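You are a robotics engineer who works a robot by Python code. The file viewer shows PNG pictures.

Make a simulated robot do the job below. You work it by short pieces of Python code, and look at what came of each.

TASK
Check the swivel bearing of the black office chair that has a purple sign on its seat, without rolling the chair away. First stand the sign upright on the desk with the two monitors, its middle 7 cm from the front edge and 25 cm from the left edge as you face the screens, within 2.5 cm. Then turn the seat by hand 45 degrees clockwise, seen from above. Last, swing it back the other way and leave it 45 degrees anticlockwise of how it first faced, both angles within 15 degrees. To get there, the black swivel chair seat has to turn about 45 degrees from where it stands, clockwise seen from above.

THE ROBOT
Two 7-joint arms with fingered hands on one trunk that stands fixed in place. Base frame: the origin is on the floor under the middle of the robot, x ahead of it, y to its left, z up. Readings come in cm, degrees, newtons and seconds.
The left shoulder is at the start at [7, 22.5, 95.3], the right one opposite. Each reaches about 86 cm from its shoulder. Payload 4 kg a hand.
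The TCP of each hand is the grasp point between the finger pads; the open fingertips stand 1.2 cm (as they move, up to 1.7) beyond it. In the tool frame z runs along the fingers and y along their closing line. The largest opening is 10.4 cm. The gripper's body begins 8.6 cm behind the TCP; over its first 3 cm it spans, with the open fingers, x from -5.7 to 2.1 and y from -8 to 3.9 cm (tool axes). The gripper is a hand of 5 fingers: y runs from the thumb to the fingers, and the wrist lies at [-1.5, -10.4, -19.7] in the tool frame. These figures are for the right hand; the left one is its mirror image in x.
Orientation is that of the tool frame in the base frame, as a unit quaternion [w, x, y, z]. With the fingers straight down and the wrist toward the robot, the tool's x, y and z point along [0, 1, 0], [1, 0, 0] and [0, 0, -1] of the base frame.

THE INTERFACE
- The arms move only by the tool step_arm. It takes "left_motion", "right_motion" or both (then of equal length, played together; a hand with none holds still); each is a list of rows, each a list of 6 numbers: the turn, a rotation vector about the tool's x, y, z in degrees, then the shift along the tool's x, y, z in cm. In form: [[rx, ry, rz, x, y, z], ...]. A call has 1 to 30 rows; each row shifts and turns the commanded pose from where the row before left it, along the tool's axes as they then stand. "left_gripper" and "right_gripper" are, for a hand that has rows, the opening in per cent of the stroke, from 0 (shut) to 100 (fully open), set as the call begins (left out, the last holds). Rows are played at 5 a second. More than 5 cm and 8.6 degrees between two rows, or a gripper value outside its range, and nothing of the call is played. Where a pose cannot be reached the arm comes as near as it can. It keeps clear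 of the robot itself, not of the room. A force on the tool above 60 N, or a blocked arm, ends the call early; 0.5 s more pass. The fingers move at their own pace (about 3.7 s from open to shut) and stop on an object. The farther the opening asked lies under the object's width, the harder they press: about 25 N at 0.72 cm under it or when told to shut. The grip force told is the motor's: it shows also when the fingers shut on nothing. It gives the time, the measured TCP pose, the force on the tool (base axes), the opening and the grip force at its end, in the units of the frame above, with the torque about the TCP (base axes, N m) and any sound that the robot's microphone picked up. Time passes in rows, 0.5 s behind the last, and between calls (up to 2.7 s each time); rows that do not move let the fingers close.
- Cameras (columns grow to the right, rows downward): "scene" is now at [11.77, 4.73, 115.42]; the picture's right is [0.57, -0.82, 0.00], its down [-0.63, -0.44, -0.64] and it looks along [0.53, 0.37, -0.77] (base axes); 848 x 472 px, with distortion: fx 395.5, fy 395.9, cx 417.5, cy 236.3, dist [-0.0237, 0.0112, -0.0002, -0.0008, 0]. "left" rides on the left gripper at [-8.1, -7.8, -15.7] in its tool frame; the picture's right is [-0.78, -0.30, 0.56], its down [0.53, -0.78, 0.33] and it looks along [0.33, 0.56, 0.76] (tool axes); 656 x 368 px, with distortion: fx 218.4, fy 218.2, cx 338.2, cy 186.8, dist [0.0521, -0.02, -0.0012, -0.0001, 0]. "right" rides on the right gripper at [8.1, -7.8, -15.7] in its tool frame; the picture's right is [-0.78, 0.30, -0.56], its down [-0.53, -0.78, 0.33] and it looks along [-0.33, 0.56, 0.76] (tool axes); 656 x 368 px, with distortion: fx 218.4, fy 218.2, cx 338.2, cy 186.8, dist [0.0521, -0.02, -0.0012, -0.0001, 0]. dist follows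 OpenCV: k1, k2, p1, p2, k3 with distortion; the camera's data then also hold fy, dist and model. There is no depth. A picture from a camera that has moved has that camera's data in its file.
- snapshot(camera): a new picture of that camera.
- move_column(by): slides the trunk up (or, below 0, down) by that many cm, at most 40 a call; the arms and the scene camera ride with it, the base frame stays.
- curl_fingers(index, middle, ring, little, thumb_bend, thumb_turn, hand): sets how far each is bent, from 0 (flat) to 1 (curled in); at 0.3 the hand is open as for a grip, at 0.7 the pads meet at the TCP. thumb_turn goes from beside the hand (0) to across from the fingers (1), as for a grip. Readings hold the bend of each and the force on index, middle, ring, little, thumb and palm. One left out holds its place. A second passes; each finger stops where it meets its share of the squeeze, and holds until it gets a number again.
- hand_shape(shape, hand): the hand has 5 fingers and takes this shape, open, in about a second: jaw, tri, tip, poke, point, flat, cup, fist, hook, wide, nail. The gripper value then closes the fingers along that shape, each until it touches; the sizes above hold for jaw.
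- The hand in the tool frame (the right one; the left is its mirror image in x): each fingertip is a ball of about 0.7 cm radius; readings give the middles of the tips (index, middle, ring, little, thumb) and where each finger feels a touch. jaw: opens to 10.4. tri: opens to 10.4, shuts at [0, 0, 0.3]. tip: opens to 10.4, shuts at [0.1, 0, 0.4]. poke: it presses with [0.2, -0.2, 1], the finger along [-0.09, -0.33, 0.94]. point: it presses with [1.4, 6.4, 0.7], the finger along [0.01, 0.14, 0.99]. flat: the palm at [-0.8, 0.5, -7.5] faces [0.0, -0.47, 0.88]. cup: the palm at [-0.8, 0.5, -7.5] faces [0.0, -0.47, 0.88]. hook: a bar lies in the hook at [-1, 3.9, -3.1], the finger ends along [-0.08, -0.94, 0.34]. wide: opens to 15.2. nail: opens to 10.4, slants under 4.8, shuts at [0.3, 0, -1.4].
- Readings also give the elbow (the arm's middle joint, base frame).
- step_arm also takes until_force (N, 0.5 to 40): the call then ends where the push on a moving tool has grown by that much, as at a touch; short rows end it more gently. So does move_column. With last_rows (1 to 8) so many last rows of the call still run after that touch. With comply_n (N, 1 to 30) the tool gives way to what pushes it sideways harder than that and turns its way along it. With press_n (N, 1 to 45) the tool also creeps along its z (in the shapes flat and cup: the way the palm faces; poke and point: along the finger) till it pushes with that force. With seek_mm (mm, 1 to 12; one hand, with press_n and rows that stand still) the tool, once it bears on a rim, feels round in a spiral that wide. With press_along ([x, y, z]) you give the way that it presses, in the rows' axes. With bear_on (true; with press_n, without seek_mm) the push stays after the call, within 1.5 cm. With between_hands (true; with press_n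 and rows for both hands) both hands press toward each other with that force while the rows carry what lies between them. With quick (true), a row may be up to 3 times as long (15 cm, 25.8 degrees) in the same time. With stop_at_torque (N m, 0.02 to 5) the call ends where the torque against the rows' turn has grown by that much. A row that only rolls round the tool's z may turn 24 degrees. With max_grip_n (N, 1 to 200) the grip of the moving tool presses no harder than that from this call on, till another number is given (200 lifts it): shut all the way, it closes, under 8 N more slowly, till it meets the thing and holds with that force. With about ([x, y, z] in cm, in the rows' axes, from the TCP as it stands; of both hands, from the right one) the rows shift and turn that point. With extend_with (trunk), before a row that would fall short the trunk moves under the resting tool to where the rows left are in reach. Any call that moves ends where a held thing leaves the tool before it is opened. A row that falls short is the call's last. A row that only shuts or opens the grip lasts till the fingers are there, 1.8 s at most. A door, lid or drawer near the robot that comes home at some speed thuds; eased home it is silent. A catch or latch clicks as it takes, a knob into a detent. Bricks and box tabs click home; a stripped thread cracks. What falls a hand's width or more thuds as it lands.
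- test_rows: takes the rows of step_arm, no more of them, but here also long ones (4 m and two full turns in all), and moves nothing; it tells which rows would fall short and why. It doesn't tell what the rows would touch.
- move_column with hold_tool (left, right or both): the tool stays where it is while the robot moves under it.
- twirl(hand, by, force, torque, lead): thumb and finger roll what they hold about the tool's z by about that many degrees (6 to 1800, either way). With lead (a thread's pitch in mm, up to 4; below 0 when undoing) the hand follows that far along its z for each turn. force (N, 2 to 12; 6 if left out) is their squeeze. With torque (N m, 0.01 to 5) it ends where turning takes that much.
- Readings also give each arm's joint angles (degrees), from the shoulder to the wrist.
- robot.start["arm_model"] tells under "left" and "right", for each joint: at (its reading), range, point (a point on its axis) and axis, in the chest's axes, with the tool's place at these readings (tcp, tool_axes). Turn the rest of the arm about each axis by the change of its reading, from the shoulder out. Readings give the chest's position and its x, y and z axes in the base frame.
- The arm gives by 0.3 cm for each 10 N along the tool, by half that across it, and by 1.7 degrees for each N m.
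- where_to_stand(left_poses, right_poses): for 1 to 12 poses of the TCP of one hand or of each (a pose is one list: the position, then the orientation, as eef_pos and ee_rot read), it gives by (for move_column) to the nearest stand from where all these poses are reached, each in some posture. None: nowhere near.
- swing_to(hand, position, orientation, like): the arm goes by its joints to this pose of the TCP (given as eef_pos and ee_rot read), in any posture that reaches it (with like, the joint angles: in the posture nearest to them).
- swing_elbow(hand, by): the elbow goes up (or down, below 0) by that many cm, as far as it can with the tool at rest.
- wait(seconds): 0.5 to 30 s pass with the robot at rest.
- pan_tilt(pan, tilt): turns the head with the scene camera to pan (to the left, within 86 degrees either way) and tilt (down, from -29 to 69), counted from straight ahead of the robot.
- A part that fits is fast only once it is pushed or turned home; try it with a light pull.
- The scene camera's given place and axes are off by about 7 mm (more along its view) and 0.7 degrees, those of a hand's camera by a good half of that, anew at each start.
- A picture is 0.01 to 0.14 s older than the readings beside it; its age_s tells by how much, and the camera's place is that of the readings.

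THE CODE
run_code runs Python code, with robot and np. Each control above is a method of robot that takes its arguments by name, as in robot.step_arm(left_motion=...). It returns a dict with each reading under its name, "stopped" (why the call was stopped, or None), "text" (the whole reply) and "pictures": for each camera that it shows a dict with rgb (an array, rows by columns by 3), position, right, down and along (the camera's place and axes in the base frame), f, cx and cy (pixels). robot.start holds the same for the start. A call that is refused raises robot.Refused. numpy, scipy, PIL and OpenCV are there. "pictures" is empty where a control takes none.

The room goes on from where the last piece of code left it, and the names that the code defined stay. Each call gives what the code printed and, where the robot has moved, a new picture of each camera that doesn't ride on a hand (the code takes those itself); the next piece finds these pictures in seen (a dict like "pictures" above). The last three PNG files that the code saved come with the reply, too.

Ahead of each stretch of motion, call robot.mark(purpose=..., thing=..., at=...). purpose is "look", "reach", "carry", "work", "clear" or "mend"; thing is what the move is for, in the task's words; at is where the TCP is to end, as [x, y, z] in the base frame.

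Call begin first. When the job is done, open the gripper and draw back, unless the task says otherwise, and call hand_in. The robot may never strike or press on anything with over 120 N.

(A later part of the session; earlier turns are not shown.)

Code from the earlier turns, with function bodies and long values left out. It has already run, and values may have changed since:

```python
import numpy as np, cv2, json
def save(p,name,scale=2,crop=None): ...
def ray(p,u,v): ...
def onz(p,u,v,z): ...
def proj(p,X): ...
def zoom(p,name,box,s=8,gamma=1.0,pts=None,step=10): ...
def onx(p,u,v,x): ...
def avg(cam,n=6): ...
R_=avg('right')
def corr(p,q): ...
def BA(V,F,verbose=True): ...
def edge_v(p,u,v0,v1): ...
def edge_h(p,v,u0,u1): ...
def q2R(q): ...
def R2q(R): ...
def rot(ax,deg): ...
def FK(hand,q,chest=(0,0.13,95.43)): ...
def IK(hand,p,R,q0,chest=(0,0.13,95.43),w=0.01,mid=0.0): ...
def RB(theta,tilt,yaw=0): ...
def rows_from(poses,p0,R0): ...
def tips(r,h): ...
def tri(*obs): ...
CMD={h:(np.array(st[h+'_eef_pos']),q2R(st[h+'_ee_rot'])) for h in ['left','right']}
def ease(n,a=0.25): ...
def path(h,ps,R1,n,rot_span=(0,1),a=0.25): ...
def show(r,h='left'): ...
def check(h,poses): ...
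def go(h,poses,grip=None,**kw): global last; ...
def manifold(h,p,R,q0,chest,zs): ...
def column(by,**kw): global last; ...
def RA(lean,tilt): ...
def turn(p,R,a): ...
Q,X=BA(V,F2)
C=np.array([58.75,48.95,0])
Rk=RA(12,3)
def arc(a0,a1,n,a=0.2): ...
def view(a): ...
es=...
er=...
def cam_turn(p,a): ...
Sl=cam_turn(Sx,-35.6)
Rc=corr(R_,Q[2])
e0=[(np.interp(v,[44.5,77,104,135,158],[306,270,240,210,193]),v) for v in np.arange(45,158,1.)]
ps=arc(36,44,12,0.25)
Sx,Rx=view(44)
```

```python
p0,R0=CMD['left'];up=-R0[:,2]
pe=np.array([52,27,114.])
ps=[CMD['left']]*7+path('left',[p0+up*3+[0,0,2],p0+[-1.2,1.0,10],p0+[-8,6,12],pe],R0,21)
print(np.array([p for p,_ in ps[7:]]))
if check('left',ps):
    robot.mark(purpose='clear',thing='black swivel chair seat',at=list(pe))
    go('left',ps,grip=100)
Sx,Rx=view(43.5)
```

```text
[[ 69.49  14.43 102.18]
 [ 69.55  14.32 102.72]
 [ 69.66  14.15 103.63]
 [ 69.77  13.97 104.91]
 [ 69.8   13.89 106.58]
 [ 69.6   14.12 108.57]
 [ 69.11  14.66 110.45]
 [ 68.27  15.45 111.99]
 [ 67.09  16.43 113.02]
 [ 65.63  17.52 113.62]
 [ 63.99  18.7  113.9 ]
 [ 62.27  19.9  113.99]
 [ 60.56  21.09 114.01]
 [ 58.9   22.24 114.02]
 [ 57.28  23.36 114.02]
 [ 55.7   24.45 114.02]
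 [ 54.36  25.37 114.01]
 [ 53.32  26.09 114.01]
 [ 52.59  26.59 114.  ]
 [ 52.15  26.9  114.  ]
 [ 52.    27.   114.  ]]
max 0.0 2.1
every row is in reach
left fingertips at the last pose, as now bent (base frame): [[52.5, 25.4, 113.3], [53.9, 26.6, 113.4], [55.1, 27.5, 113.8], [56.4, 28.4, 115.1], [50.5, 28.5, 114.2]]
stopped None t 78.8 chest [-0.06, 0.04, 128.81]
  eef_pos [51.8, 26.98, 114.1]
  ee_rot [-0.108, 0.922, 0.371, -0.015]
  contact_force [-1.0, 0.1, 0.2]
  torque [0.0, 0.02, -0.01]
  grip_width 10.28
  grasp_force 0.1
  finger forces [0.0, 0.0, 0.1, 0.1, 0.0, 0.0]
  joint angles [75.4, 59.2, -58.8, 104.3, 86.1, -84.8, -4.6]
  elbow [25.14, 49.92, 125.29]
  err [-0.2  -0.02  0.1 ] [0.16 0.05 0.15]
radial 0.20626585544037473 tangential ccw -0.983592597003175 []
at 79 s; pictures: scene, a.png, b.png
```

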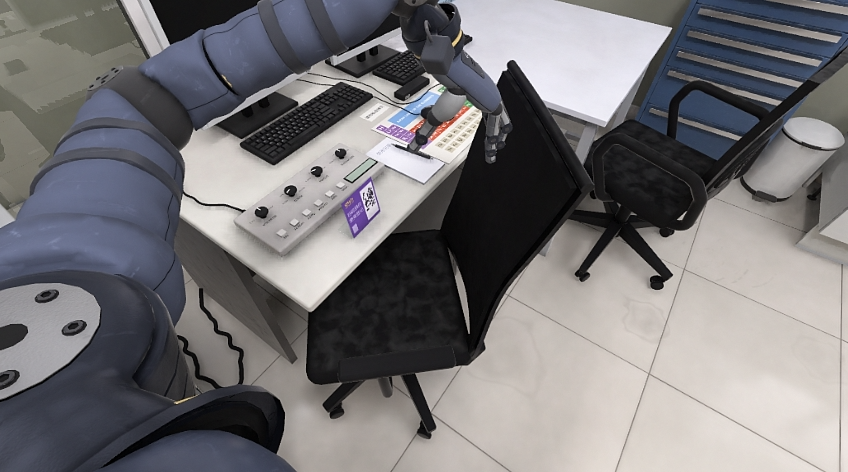

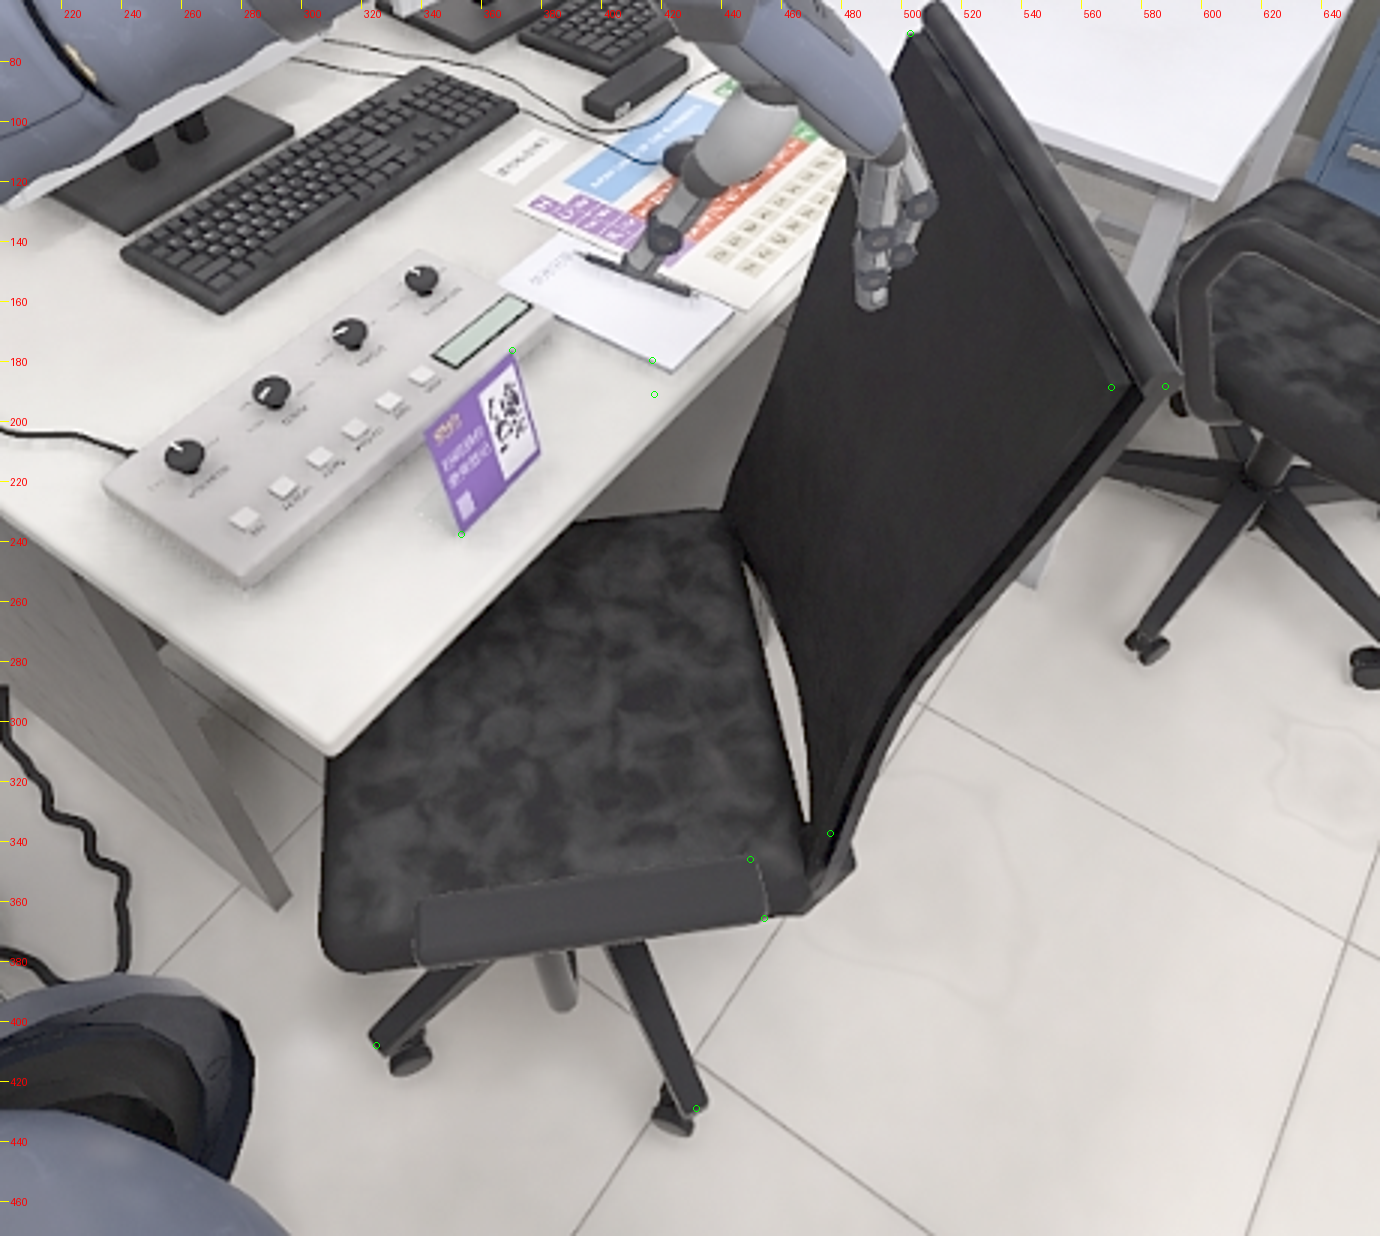

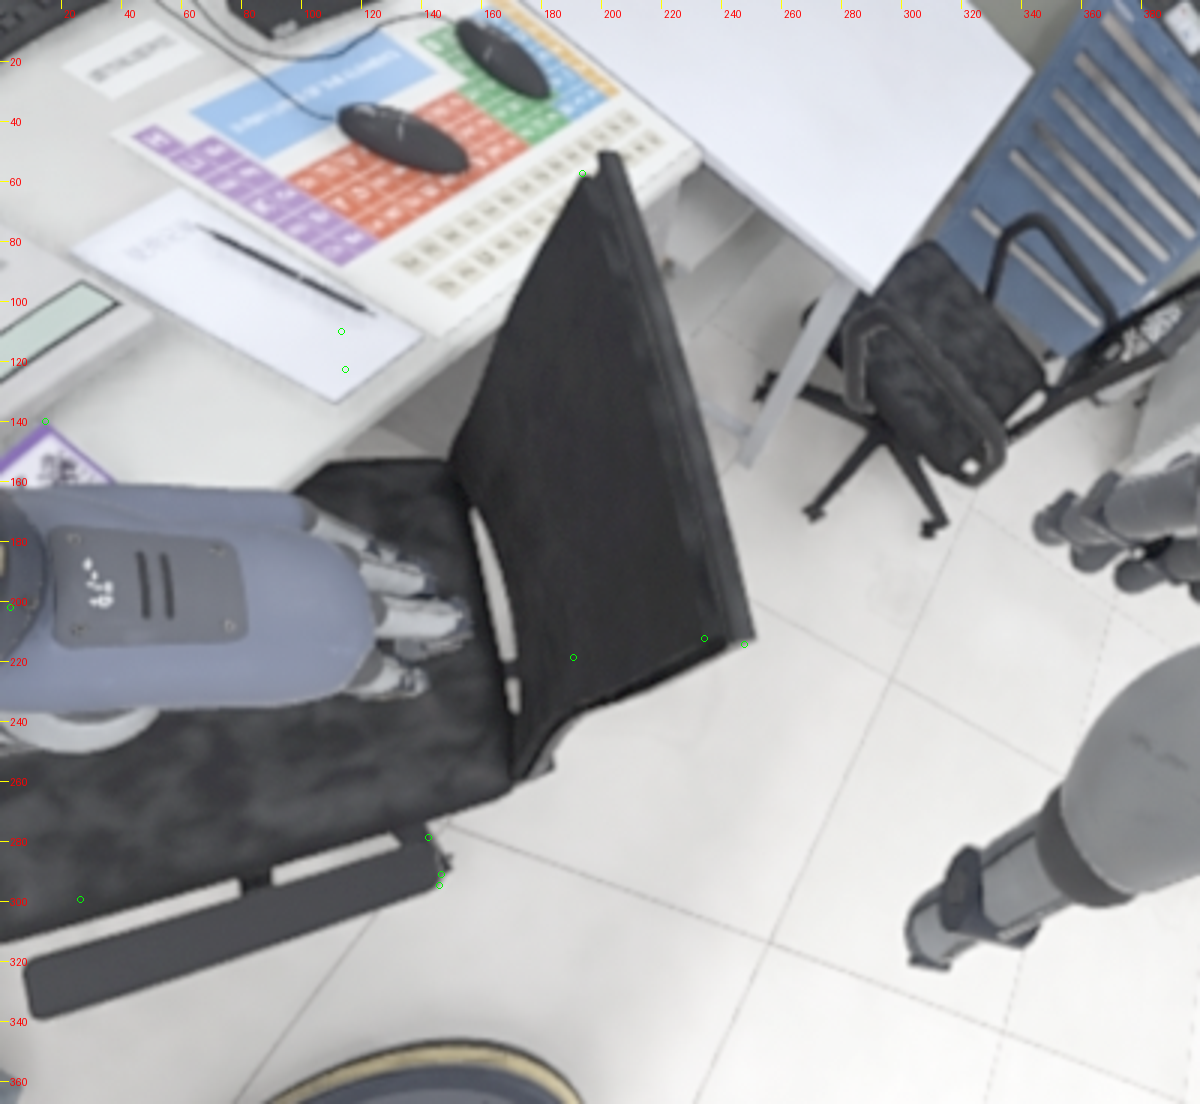

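Request:
hand_in()

```text
Handed in.
```

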